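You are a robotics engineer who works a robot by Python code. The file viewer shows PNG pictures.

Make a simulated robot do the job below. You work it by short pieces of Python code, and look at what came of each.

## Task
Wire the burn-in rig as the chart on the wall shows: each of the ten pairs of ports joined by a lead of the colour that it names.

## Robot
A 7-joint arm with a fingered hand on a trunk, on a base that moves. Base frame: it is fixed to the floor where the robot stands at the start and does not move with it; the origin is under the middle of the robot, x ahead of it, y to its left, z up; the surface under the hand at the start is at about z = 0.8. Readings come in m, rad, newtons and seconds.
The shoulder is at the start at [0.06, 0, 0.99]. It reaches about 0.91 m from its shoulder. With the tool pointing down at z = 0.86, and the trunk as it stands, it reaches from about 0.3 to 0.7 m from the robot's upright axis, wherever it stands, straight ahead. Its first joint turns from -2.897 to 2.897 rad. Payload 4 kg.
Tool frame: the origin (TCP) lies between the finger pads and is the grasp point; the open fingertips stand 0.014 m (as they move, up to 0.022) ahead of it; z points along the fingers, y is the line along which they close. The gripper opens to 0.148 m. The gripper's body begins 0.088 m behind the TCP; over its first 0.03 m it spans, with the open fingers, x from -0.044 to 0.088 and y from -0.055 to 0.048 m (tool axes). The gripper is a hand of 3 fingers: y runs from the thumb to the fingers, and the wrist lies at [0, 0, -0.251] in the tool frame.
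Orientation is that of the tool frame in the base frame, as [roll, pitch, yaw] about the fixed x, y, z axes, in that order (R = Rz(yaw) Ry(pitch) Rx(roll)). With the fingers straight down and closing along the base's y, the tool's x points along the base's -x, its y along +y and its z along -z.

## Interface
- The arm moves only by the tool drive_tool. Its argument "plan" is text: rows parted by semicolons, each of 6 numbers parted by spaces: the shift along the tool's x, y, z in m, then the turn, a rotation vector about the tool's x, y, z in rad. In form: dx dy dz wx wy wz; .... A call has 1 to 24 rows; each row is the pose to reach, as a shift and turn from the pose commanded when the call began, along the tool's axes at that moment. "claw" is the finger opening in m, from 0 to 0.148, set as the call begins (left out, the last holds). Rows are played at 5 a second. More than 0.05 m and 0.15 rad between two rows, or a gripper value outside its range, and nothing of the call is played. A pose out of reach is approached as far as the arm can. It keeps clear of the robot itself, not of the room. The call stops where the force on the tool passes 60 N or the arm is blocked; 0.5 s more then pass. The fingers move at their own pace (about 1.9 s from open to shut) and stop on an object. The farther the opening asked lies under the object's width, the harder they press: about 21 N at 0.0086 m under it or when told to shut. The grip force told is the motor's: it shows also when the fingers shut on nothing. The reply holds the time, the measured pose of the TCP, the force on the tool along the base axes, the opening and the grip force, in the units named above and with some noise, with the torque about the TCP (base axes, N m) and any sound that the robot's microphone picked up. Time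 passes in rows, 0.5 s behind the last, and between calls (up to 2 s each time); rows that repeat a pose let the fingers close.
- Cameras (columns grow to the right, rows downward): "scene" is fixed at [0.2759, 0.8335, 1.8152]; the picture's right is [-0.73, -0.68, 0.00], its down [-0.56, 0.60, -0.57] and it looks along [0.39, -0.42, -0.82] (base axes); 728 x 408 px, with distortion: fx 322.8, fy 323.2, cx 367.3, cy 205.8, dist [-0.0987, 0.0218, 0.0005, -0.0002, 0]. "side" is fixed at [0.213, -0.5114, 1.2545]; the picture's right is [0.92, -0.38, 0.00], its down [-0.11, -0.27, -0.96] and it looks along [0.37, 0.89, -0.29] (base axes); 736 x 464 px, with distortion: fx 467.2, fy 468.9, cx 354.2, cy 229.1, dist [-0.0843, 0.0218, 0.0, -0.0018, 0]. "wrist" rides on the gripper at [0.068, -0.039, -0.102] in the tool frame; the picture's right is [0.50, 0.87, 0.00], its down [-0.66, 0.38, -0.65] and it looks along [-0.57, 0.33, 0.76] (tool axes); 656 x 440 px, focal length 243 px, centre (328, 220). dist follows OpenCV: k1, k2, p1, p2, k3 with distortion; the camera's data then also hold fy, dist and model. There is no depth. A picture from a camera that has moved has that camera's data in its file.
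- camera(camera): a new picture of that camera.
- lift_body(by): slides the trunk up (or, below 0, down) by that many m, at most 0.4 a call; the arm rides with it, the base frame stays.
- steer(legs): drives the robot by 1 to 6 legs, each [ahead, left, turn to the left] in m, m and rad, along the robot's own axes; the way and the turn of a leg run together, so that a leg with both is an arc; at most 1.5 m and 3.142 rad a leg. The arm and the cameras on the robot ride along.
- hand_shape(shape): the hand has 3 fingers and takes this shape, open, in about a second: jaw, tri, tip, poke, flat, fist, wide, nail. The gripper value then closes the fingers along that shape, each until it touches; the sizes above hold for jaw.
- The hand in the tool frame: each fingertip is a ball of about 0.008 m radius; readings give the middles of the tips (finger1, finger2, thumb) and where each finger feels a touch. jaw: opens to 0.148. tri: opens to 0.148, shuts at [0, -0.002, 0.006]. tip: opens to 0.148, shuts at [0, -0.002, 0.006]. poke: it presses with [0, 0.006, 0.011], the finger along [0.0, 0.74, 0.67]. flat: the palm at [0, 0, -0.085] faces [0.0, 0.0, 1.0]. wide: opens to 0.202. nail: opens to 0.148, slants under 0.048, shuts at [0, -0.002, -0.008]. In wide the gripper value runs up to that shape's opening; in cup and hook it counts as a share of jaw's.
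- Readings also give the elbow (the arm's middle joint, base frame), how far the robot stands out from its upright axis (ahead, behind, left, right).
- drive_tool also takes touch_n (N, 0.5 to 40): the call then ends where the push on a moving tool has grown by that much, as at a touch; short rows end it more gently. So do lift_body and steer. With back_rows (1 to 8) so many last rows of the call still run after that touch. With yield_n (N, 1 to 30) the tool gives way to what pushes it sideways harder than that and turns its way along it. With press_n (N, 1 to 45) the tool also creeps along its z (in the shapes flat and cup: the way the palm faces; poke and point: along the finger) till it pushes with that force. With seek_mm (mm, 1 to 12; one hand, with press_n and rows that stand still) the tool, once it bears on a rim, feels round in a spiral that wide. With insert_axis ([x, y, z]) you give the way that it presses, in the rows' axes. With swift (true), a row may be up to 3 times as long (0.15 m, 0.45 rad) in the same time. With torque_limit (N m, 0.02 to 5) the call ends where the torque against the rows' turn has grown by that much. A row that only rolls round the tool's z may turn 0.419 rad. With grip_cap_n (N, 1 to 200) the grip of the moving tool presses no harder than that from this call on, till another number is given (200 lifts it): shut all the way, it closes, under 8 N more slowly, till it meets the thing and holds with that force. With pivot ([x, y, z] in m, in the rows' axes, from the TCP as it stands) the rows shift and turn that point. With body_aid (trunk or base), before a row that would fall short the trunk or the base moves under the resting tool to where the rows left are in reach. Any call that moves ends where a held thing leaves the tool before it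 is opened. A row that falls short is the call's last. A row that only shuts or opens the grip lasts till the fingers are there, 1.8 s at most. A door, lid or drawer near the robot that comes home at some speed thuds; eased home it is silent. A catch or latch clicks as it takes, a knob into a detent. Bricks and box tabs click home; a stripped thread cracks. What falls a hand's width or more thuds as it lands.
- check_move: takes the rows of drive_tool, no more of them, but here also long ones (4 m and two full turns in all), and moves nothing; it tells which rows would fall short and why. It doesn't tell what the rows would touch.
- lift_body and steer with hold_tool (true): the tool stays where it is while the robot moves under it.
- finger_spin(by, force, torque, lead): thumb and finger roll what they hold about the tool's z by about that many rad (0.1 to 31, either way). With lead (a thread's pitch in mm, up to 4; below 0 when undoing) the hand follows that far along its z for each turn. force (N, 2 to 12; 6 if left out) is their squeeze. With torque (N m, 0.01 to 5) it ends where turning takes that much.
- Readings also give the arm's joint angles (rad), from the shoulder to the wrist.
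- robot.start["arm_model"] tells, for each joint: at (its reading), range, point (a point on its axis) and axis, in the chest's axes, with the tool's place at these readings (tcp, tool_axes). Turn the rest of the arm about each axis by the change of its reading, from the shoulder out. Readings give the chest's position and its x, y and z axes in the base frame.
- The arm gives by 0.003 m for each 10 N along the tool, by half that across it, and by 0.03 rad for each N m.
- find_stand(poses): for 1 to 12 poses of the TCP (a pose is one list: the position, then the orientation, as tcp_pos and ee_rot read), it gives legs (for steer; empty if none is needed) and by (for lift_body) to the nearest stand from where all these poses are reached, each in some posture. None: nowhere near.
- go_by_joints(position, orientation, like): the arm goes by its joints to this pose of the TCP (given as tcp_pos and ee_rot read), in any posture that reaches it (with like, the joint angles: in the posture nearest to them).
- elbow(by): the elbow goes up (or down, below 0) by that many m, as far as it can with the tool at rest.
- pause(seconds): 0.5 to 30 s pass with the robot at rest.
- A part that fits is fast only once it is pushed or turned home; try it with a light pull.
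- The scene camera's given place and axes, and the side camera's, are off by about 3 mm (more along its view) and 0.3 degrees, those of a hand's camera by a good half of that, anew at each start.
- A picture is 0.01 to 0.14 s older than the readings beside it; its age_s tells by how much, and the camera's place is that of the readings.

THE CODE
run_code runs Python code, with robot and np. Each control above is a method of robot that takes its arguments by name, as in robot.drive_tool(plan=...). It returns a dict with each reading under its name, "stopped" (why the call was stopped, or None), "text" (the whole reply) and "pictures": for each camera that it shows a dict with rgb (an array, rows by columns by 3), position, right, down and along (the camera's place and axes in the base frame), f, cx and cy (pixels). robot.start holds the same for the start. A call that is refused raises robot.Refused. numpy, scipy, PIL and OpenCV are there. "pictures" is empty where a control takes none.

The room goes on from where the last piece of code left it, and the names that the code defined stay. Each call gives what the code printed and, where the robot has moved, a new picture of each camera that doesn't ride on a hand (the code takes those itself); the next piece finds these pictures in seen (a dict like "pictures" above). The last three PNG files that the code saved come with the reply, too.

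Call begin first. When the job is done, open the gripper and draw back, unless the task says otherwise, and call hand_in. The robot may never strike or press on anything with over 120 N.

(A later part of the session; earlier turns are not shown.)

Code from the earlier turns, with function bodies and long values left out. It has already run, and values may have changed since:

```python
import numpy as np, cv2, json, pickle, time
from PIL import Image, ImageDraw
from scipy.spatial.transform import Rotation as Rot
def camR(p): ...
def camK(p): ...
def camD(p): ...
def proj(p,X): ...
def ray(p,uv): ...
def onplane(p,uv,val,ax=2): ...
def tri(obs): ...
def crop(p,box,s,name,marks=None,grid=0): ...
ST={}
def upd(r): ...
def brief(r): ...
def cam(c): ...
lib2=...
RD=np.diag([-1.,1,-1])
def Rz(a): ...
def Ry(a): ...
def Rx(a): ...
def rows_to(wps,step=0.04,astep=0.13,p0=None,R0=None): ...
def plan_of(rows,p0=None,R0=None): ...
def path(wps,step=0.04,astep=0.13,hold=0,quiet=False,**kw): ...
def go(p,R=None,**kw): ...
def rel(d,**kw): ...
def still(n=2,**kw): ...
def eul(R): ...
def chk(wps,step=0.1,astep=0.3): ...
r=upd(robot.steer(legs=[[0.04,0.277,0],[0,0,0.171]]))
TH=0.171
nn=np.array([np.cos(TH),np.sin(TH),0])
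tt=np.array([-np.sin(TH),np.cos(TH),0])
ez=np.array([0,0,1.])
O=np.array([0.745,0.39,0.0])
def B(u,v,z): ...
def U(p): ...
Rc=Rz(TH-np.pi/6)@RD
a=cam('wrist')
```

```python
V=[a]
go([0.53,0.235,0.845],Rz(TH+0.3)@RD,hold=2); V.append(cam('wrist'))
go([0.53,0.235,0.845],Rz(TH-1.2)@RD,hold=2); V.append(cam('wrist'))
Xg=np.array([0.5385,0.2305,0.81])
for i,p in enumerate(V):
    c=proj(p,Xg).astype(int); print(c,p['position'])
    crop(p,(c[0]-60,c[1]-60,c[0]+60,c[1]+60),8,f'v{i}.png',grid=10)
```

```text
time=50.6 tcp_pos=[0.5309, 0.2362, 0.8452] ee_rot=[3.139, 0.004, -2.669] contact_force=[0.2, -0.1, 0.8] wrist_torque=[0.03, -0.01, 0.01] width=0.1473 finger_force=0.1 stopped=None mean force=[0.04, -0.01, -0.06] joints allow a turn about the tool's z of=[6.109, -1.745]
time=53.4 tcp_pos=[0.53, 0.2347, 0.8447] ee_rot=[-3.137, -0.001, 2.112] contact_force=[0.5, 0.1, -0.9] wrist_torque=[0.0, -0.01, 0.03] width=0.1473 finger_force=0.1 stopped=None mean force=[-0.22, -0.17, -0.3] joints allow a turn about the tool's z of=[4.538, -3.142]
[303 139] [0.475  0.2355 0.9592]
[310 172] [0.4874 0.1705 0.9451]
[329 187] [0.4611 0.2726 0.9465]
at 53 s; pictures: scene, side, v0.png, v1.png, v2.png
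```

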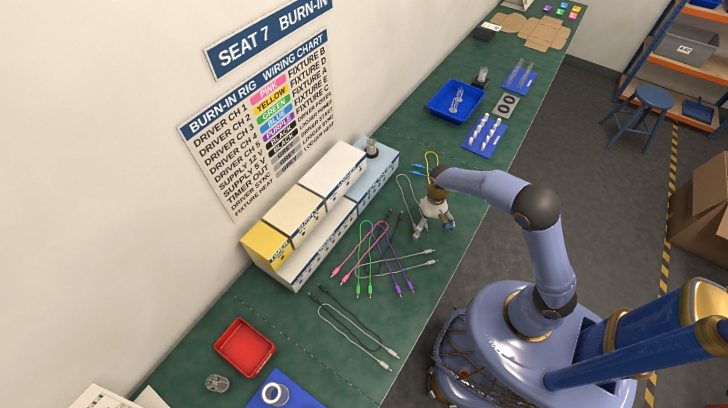

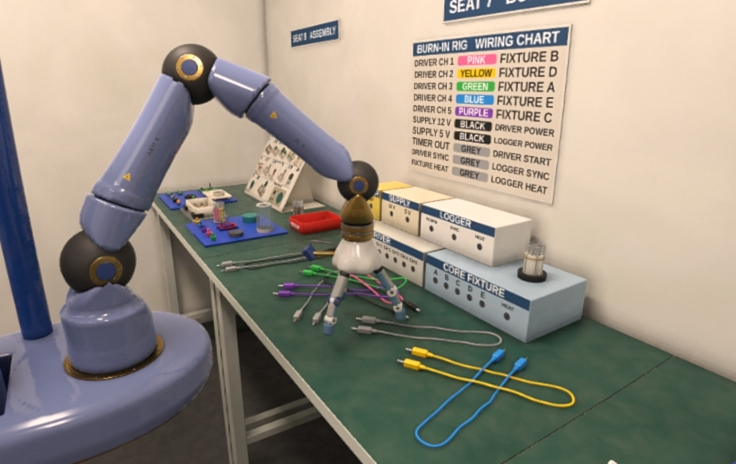

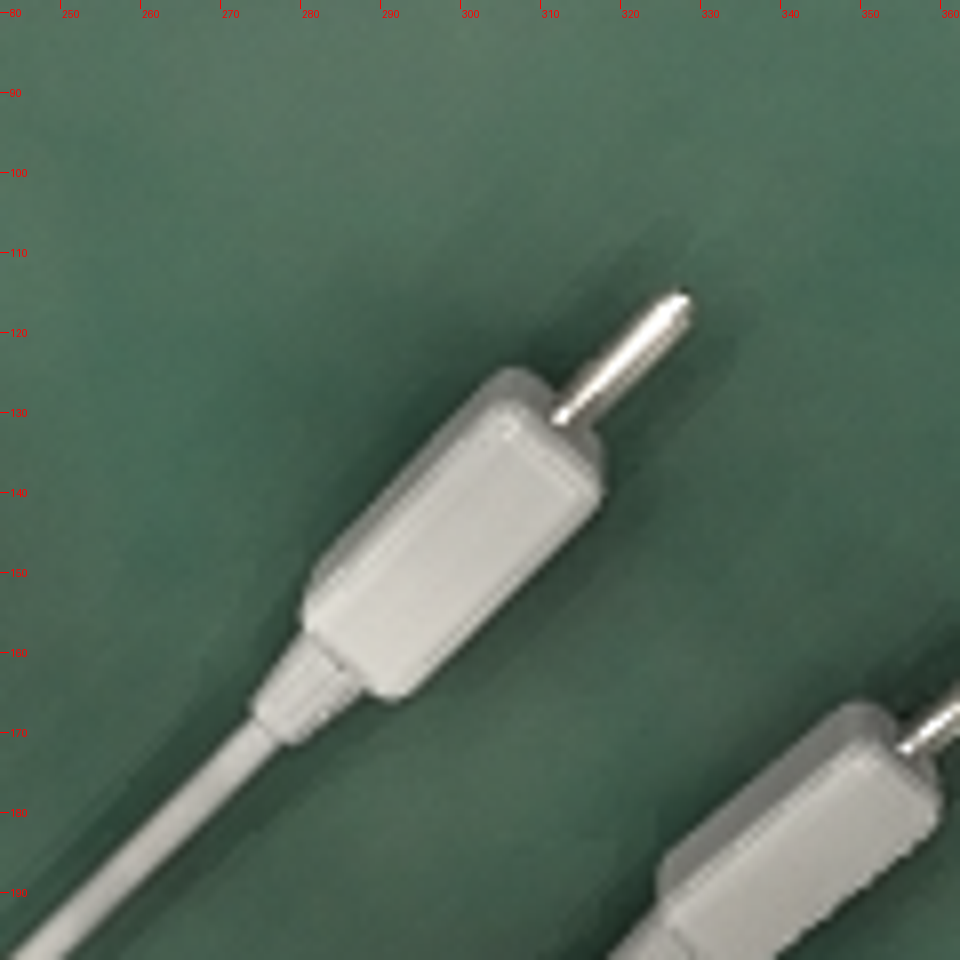

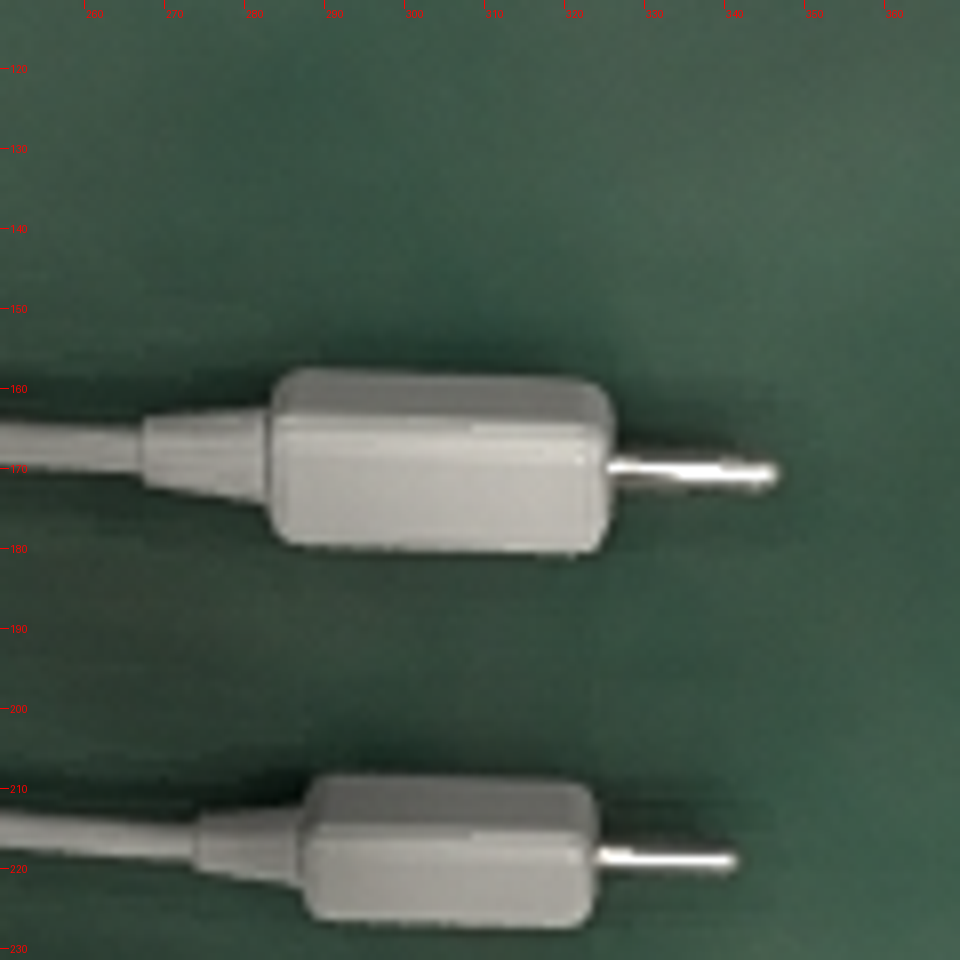

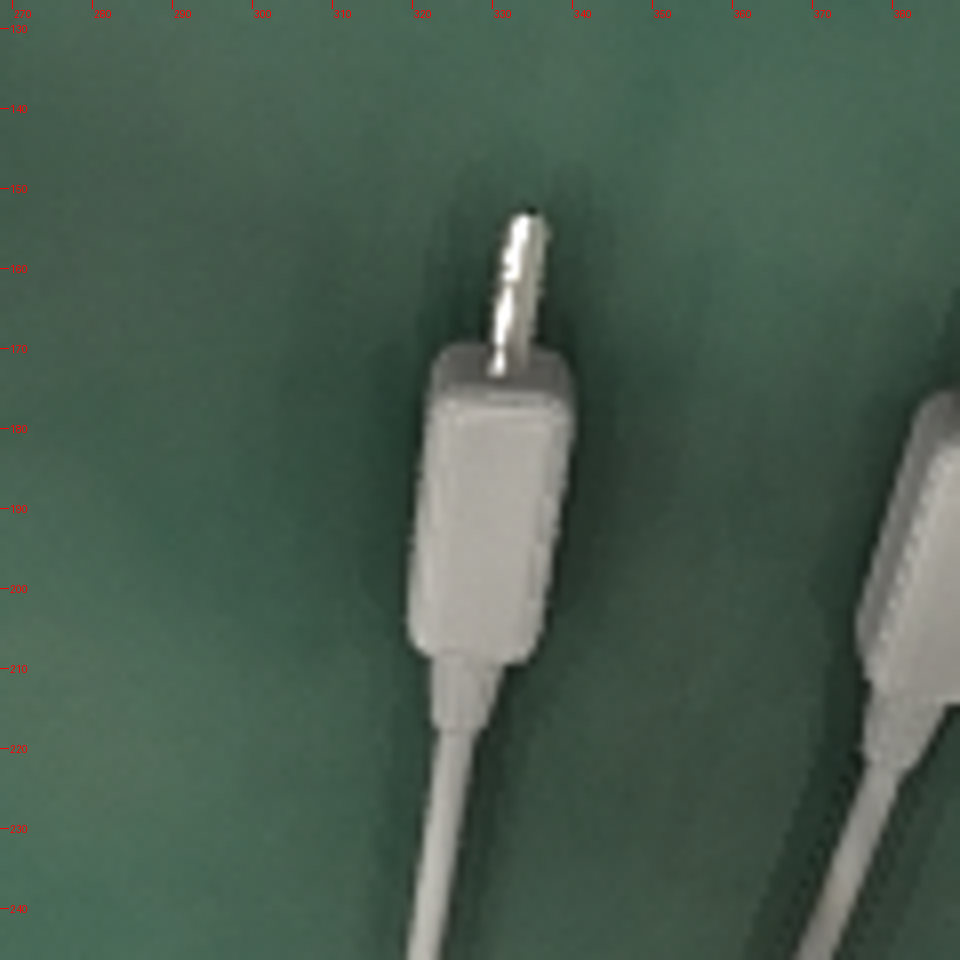

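```python
def px(i,x,y):
    c=proj(V[i],Xg).astype(int); return np.array([c[0]-60+x/8-.5,c[1]-60+y/8-.5])
tip,e=tri([(V[0],px(0,686,297)),(V[1],px(1,779,474)),(V[2],px(2,531,212))]);print(tip,e)
fr,e=tri([(V[0],px(0,566,420)),(V[1],px(1,610,466)),(V[2],px(2,508,372))]);print(fr,e)
rl,e=tri([(V[0],px(0,273,727)),(V[1],px(1,143,450)),(V[2],px(2,457,728))]);print(rl,e)
re=onplane(V[1],px(1,271,456),fr[2]);print(re)
print(np.linalg.norm(tip-fr),np.linalg.norm(fr-re),np.linalg.norm(re-rl))
w=onplane(V[2],px(2,420,520),fr[2]+.004)-onplane(V[2],px(2,559,530),fr[2]+.004);print('w',np.linalg.norm(w))
w=onplane(V[2],px(2,498,280),fr[2])-onplane(V[2],px(2,545,283),fr[2]);print('pin',np.linalg.norm(w))
w=onplane(V[2],px(2,424,830),fr[2])-onplane(V[2],px(2,457,832),fr[2]);print('cord',np.linalg.norm(w))
```

```text
[0.5209 0.2437 0.8065] [2.85, 1.87, 0.79]
[0.5318 0.2358 0.8067] [2.22, 1.88, 0.28]
[0.5621 0.2141 0.8076] [2.32, 2.29, 0.2]
[0.5528 0.2201 0.8067]
0.01355285158357765 0.02617710263915386 0.011081119192943233
w 0.01168965711283302
pin 0.0037045509473737736
cord 0.0032517563448883537
at 53 s; pictures: none, as the robot has not moved
```

```python
go([0.50,0.22,0.98],Rz(TH-0.56)@RD,claw=0.016,hold=3)
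a=cam('wrist'); b=cam('side')
print(ST['r']['fingertips'])
def toolcam(p):
    q=dict(p); R=ST['R']; q['position']=R.T@(p['position']-ST['p'])
    for k in['right','down','along']: q[k]=R.T@p[k]
    return q
ta=toolcam(a); print({k:v for k,v in ta.items() if k!='rgb'})
crop(a,(100,130,460,440),4,'a.png',marks=proj(ta,ST['r']['fingertips']),grid=20)
c=proj(b,ST['p']).astype(int)
crop(b,(c[0]-70,c[1]-130,c[0]+70,c[1]+20),7,'b.png',marks=proj(toolcam(b),ST['r']['fingertips']),grid=10)
tb=toolcam(b)
```

```text
time=55.5 tcp_pos=[0.4999, 0.2203, 0.9784] ee_rot=[-3.14, 0.004, 2.752] contact_force=[0.3, -0.5, 0.5] wrist_torque=[0.0, 0.02, 0.02] width=0.0286 finger_force=0.4 stopped=None mean force=[-0.33, -0.05, 0.17] joints allow a turn about the tool's z of=[5.236, -1.571]
[[0.016, 0.0088, 0.006], [-0.0155, 0.008, 0.0064], [0.0007, -0.0264, 0.0062]]
{'position': array([ 0.0667, -0.04  , -0.1012]), 'right': array([ 0.501 ,  0.8655, -0.0013]), 'down': array([-0.6547,  0.3779, -0.6547]), 'along': array([-0.5661,  0.3288,  0.7559]), 'f': 243.0, 'cx': 328.0, 'cy': 220.0, 'age_s': 0.044}
at 56 s; pictures: scene, side, a.png, b.png
```

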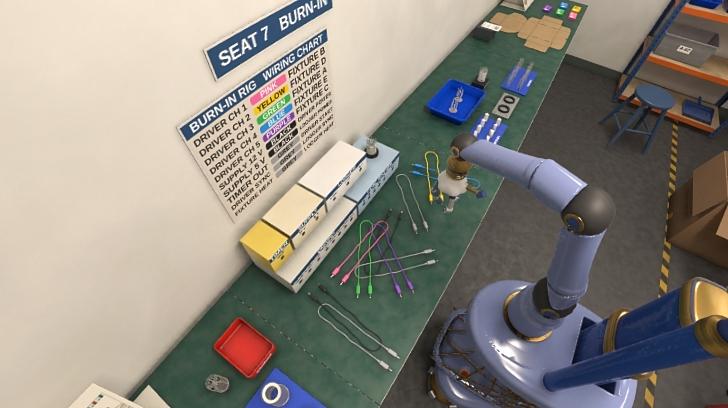

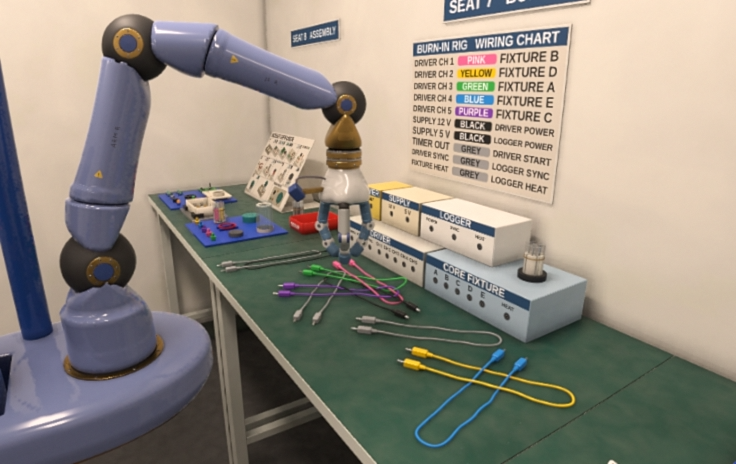

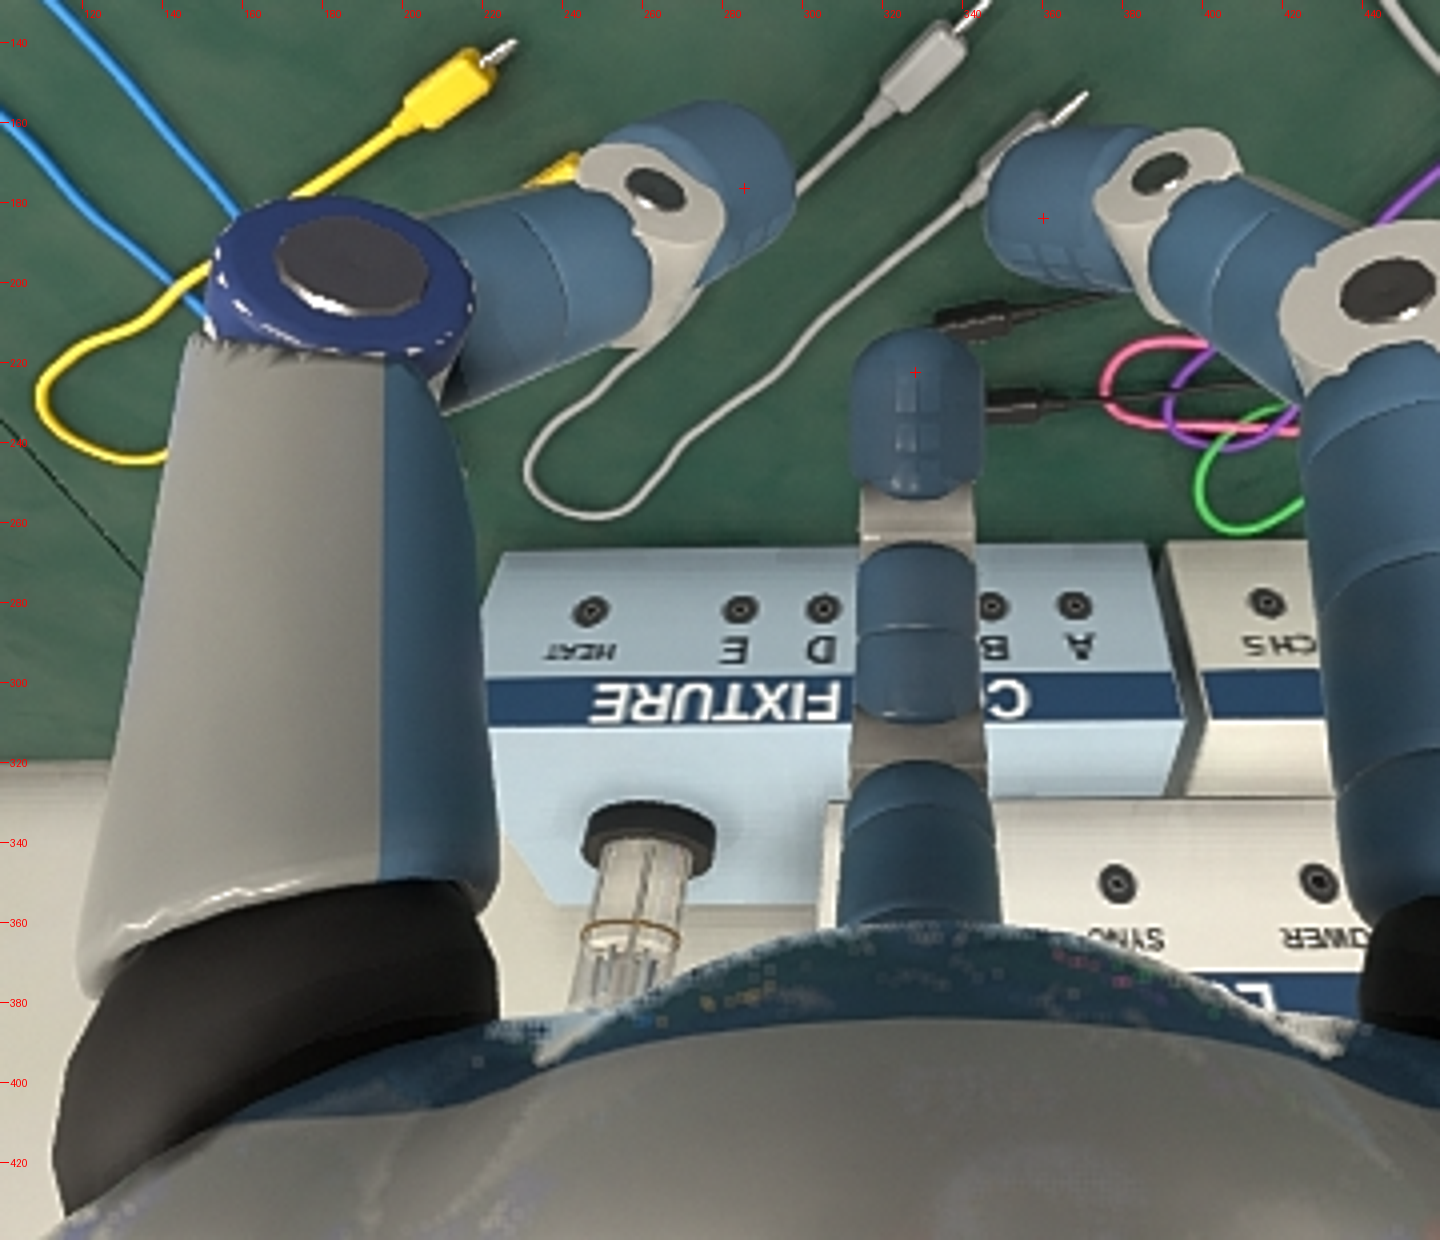

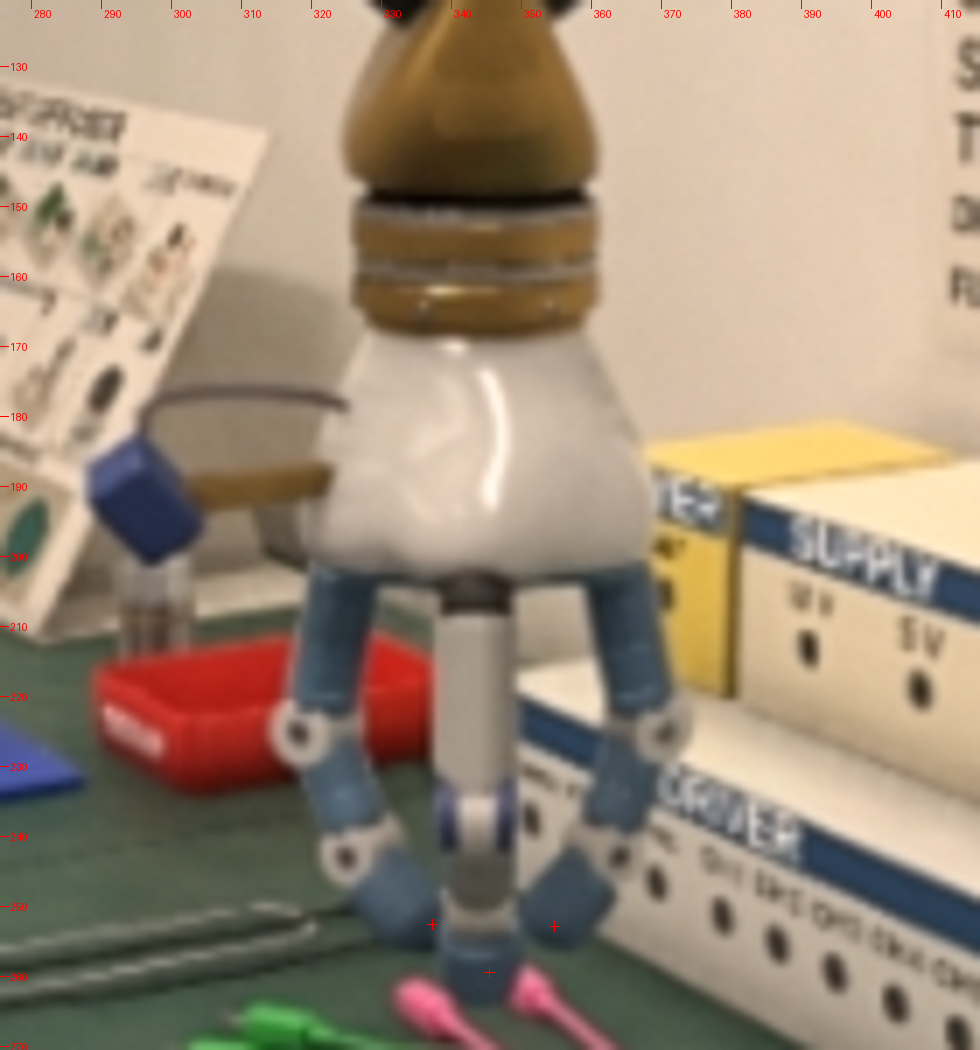

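```python
ims=[]
FW={}
for w in [0.024,0.016,0.004]:
    still(4,claw=w); still(2)
    a=cam('wrist'); ta=toolcam(a); FW[w]=ta
    print(ST['r']['fingertips'])
    ims.append(np.array(crop(a,(170,150,490,280),4,None,marks=proj(ta,ST['r']['fingertips']),grid=20)))
Image.fromarray(np.vstack(ims)).save('a.png')
b=cam('side');c=proj(b,ST['p']).astype(int)
crop(b,(c[0]-70,c[1]-130,c[0]+70,c[1]+20),7,'b.png',marks=proj(toolcam(b),ST['r']['fingertips']),grid=10)
```

```text
[[0.0169, 0.0099, 0.0063], [-0.0171, 0.0102, 0.0063], [-0.0002, -0.0195, 0.0057]]
[[0.0135, 0.0078, 0.0047], [-0.0129, 0.0083, 0.0065], [-0.0003, -0.0164, 0.0056]]
[[0.009, 0.0051, 0.0055], [-0.0078, 0.0049, 0.006], [0.0004, -0.0099, 0.0061]]
at 61 s; pictures: scene, side, a.png, b.png
```

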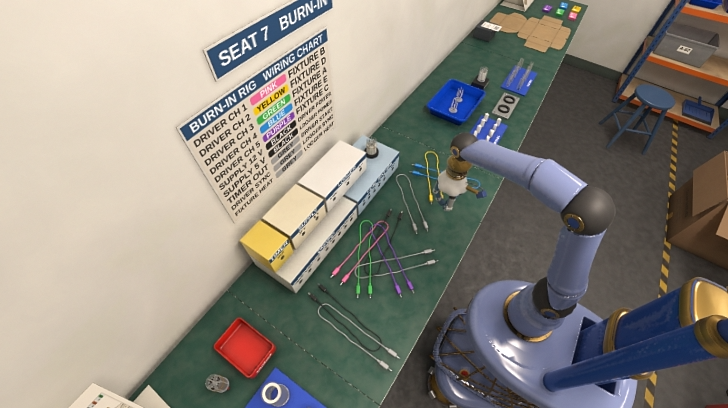

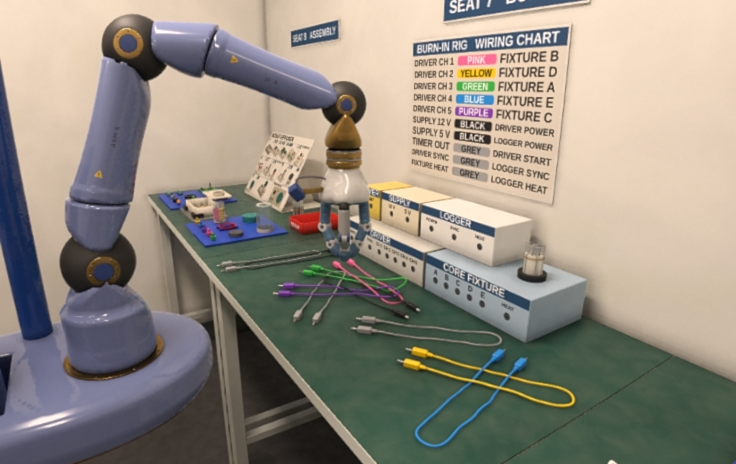

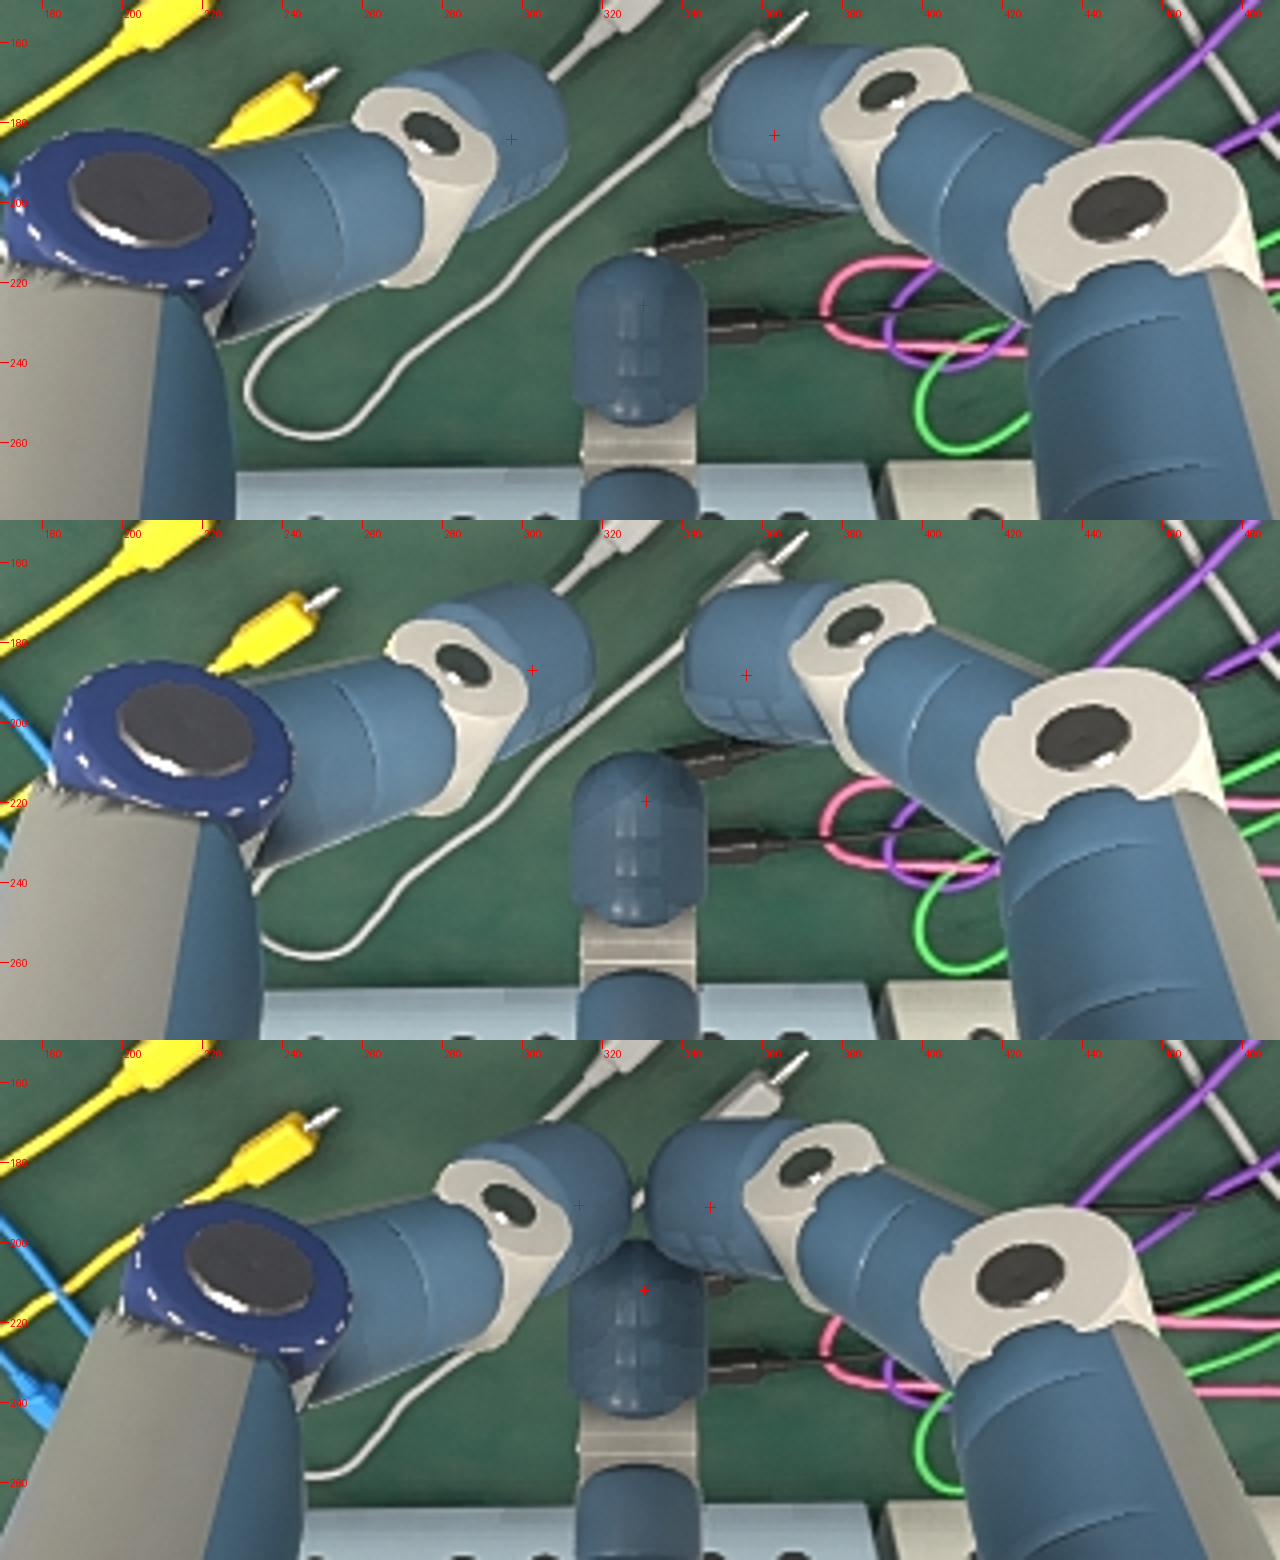

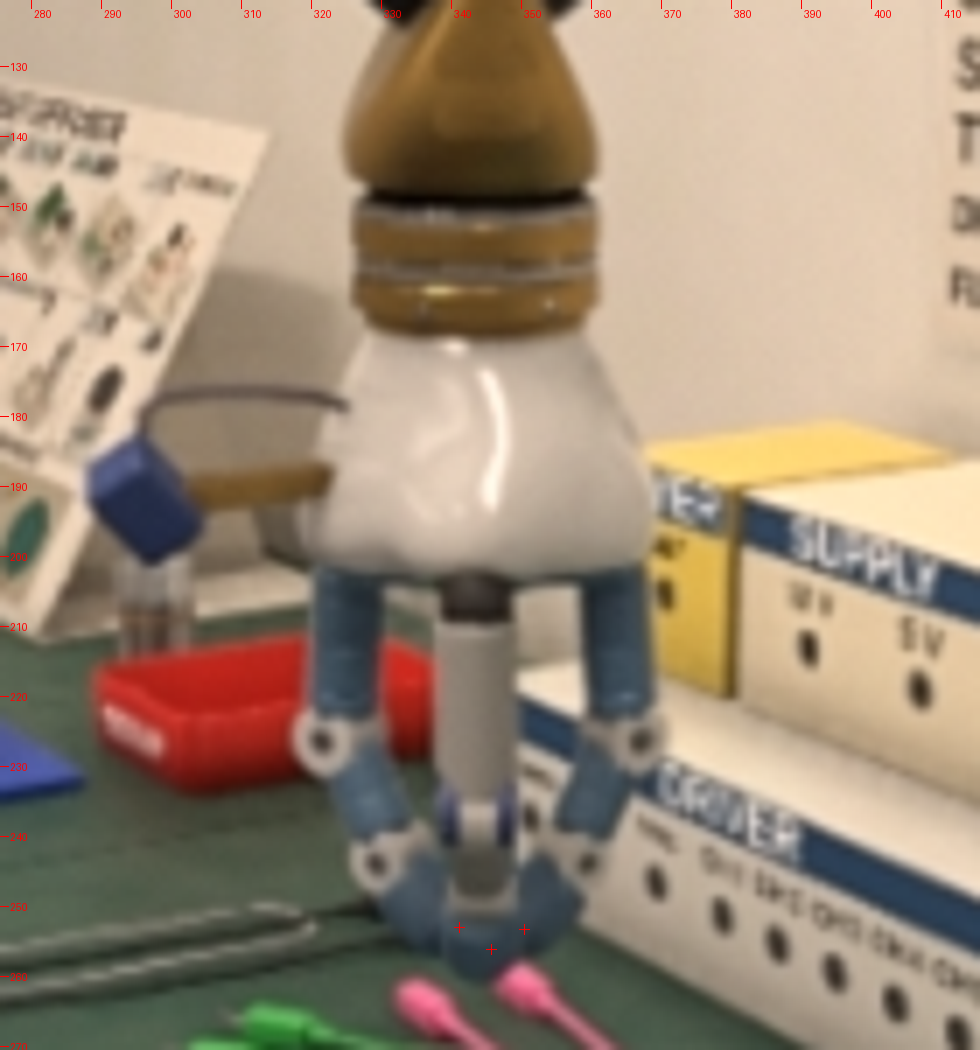

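```python
for w,dj,mj,oy in [(0.024,(432,133),(143,197),0),(0.016,(464,666),(186,729),520),(0.004,(510,1205),(250,1268),1040)]:
    f=lambda q:np.array([170+q[0]/4-.5,150+(q[1]-oy)/4-.5])
    print(w,onplane(FW[w],f(dj),0.0085,0),onplane(FW[w],f(mj),0.011,0))
for w,dj,mj,oy in [(0.024,(888,91),(1119,208),0),(0.016,(855,627),(1083,736),520),(0.004,(806,1167),(1021,1275),1040)]:
    f=lambda q:np.array([170+q[0]/4-.5,150+(q[1]-oy)/4-.5])
    q=dict(FW[w]); Rr=Rz(-np.pi*2/3)
    for k in['position','right','down','along']: q[k]=Rr@q[k]
    print(w,onplane(q,f(dj),-0.0085,0),onplane(q,f(mj),-0.0095,0))
```

```text
0.024 [ 0.0085 -0.0307 -0.0137] [ 0.011  -0.0504 -0.0417]
0.016 [ 0.0085 -0.0271 -0.0135] [ 0.011  -0.0474 -0.0412]
0.004 [ 0.0085 -0.0218 -0.0132] [ 0.011  -0.0426 -0.0407]
0.024 [-0.0085 -0.0351 -0.0088] [-0.0095 -0.048  -0.0398]
0.016 [-0.0085 -0.0313 -0.0089] [-0.0095 -0.0455 -0.0391]
0.004 [-0.0085 -0.0256 -0.0085] [-0.0095 -0.0406 -0.0387]
at 61 s; pictures: none, as the robot has not moved
```

```python
lib3=r'''
def Rg(hd,th):
    a=np.array([np.cos(hd),np.sin(hd),0]);h=np.array([0,0,1.])
    z=np.sin(th)*a-np.cos(th)*h; e3=np.cos(th)*a+np.sin(th)*h
    return np.column_stack([e3,np.cross(z,e3),z])@Rz(-np.pi/6)
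def shot():
    r=still(2); p=cam('wrist'); p['tp']=ST['p'].copy(); p['tR']=ST['R'].copy(); return p
'''
open('lib3.py','w').write(lib3); exec(lib3)
SV=[]
Rs=Rz(TH)@Ry(-0.35)@Rz(-np.pi/6)@RD
go(B(-0.16,-0.2,0.96),Rs,claw=0.148,quiet=True)
for v in [-0.22,-0.12,-0.02,0.08,0.18,0.27]:
    go(B(-0.11,v,0.90),Rs,quiet=True); SV.append(shot()); print(U(ST['p']),ST['r']['joint angles'],ST['r']['stopped'])
Image.fromarray(np.vstack([np.hstack([SV[i]['rgb'][::-1,::-1],SV[i+1]['rgb'][::-1,::-1]]) for i in (0,2,4)])).save('a.png')
```

```text
[-0.1078 -0.2212  0.8976] [0.202, 0.592, -0.374, 1.506, 0.522, 0.819, -1.843] None
[-0.111  -0.1182  0.8984] [-0.026, 0.487, -0.387, 1.676, 0.426, 0.71, -1.616] None
[-0.1081 -0.0221  0.9013] [-0.283, 0.454, -0.447, 1.726, 0.354, 0.674, -1.374] None
[-0.1095  0.0796  0.8979] [-0.513, 0.471, -0.464, 1.714, 0.257, 0.663, -1.087] None
[-0.1078  0.1772  0.9015] [-0.719, 0.55, -0.508, 1.593, 0.22, 0.728, -0.862] None
[-0.1117  0.2721  0.8977] [-0.84, 0.66, -0.49, 1.412, 0.19, 0.824, -0.672] None
at 72 s; pictures: scene, side, a.png
```

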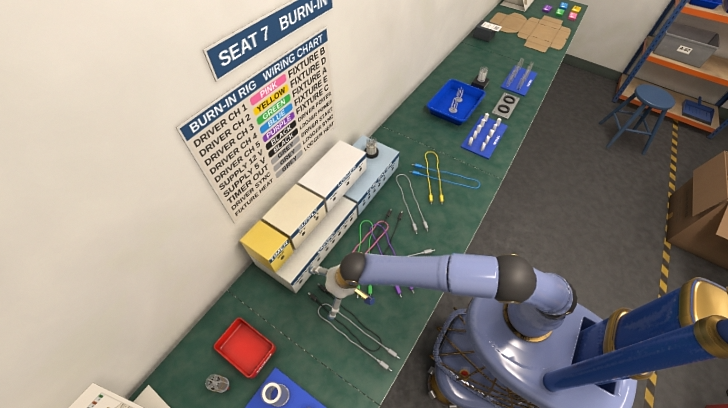

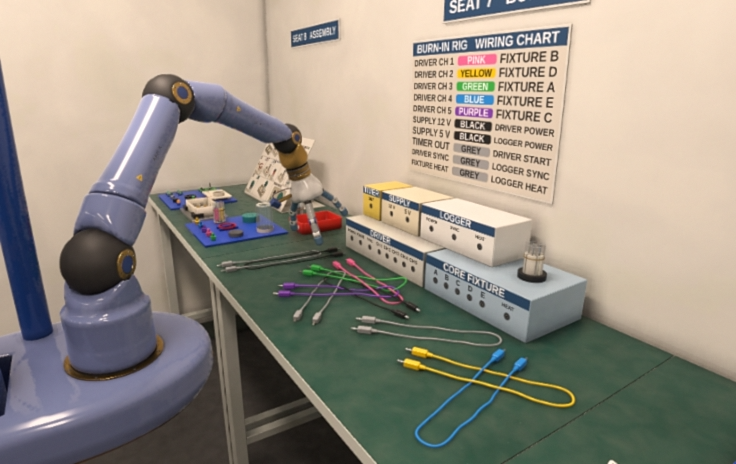

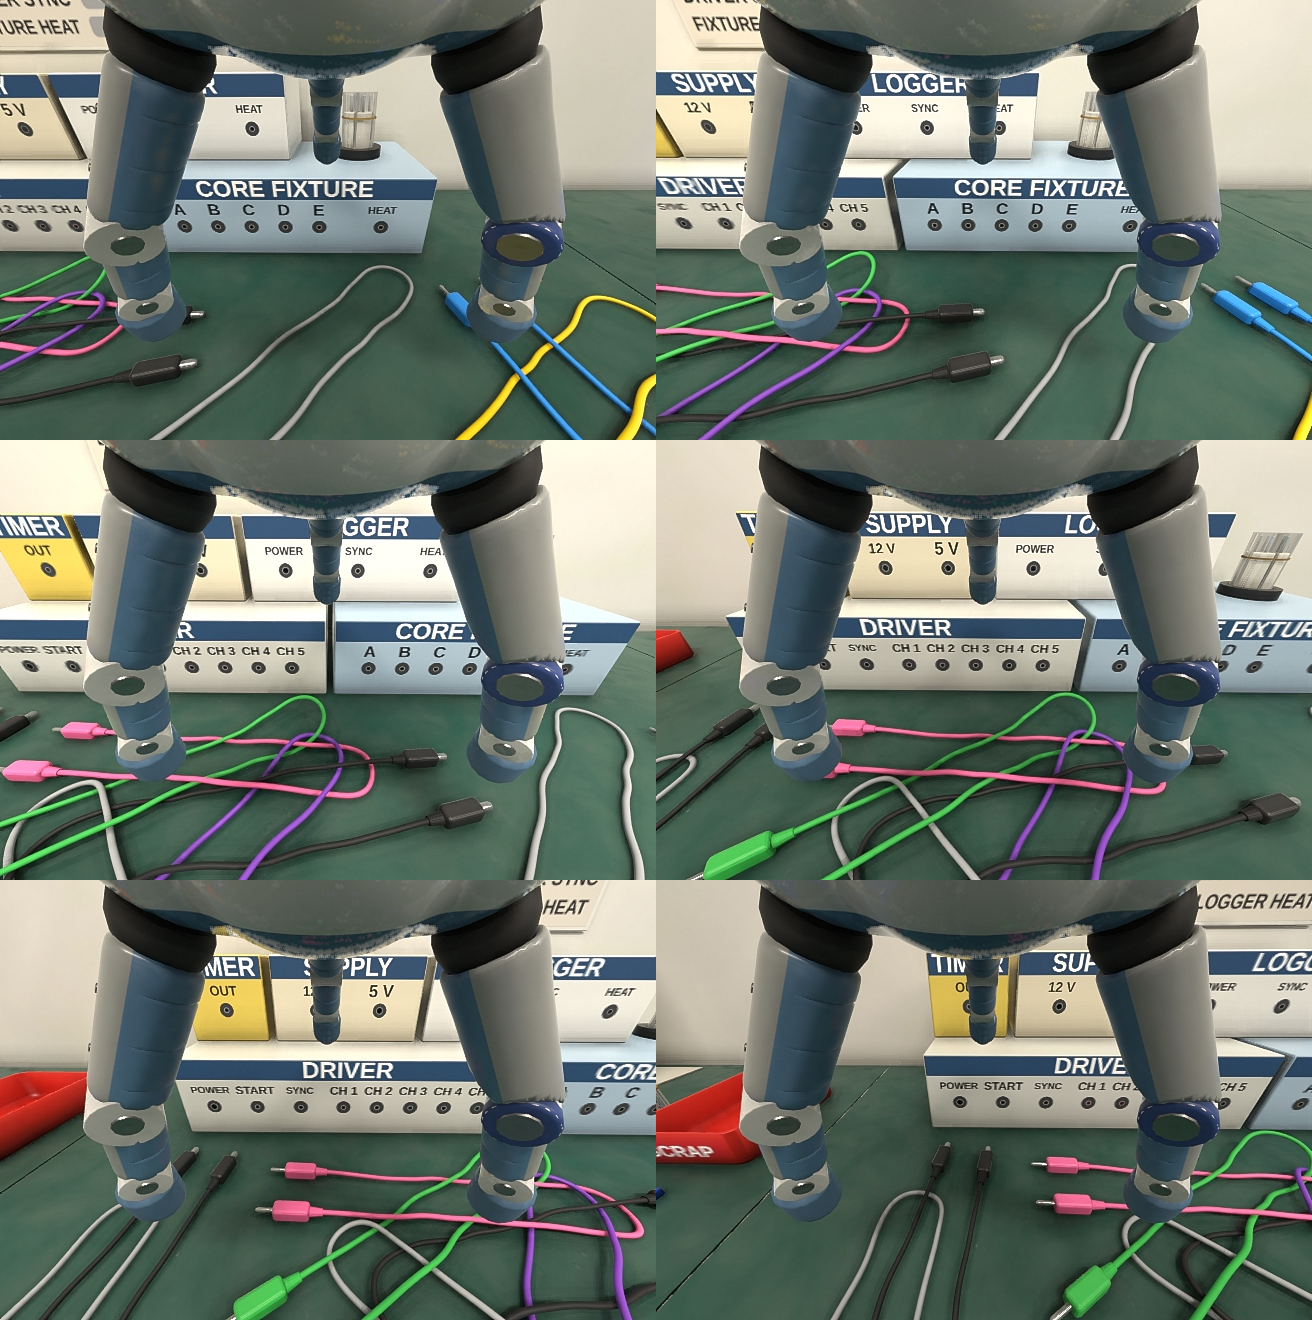

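```python
TG=np.radians(48)
R0=Rg(TH,TG)
go(B(-0.16,0.2,0.98),Rs,claw=0.016,quiet=True)
print(chk([(B(-0.16,0.2,0.98),Rg(TH+2.0,0.2)),(B(-0.14,0.2,0.96),R0)]))
path([(B(-0.16,0.2,0.98),Rg(TH+2.0,0.2)),(B(-0.14,0.2,0.96),R0)])
n0=len(SV)
for u,v,z in [(-0.06,0.25,0.86),(-0.06,0.15,0.86),(-0.06,0.03,0.86),(-0.06,-0.1,0.86),(-0.06,-0.22,0.86),(-0.05,-0.2,0.95),(0.0,-0.08,0.95),(0.0,0.07,0.95),(0.0,0.22,0.95)]:
    go(B(u,v,z),R0,quiet=True); SV.append(shot()); print(U(ST['p']),ST['r']['joint angles'],ST['r']['stopped'])
Image.fromarray(np.vstack([np.hstack([SV[n0+i+j]['rgb'] for j in range(3)]) for i in (0,3,6)])).save('a.png')
```

```text
every row is in reach
fingertips at the last pose, as now bent (base frame): [[0.61, 0.573, 0.996], [0.568, 0.518, 0.939], [0.549, 0.614, 0.936]]
time=77.9 tcp_pos=[0.5731, 0.5659, 0.9628] ee_rot=[2.637, -0.7, 0.876] contact_force=[-1.0, -0.3, 0.8] wrist_torque=[-0.01, 0.0, -0.02] width=0.0155 finger_force=0.1 stopped=None joints allow a turn about the tool's z of=[2.618, -5.585]
[-0.0609  0.2487  0.8596] [-1.114, 0.798, -0.799, 1.766, 0.764, 0.054, 0.993] None
[-0.0571  0.1487  0.861 ] [-0.675, 0.585, -0.426, 1.927, 0.562, -0.14, 0.869] None
[-0.059   0.031   0.8629] [-0.065, 0.489, -0.01, 2.023, 0.173, -0.208, 0.923] None
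[-0.0637 -0.099   0.8587] [0.562, 0.545, 0.375, 1.991, -0.241, -0.176, 0.984] None
[-0.0586 -0.2162  0.858 ] [1.03, 0.742, 0.716, 1.801, -0.487, 0.009, 0.897] None
[-0.0496 -0.2022  0.9496] [1.093, 0.616, 0.869, 1.728, -0.41, 0.216, 0.901] None
[ 0.0012 -0.0804  0.9505] [0.522, 0.524, 0.454, 1.684, -0.391, 0.161, 1.189] None
[-0.0016  0.0689  0.9505] [-0.241, 0.476, -0.14, 1.709, -0.375, 0.133, 1.557] None
[0.0013 0.22   0.9505] [-0.66, 0.616, -0.346, 1.499, -0.461, 0.312, 1.887] None
at 94 s; pictures: scene, side, a.png
```

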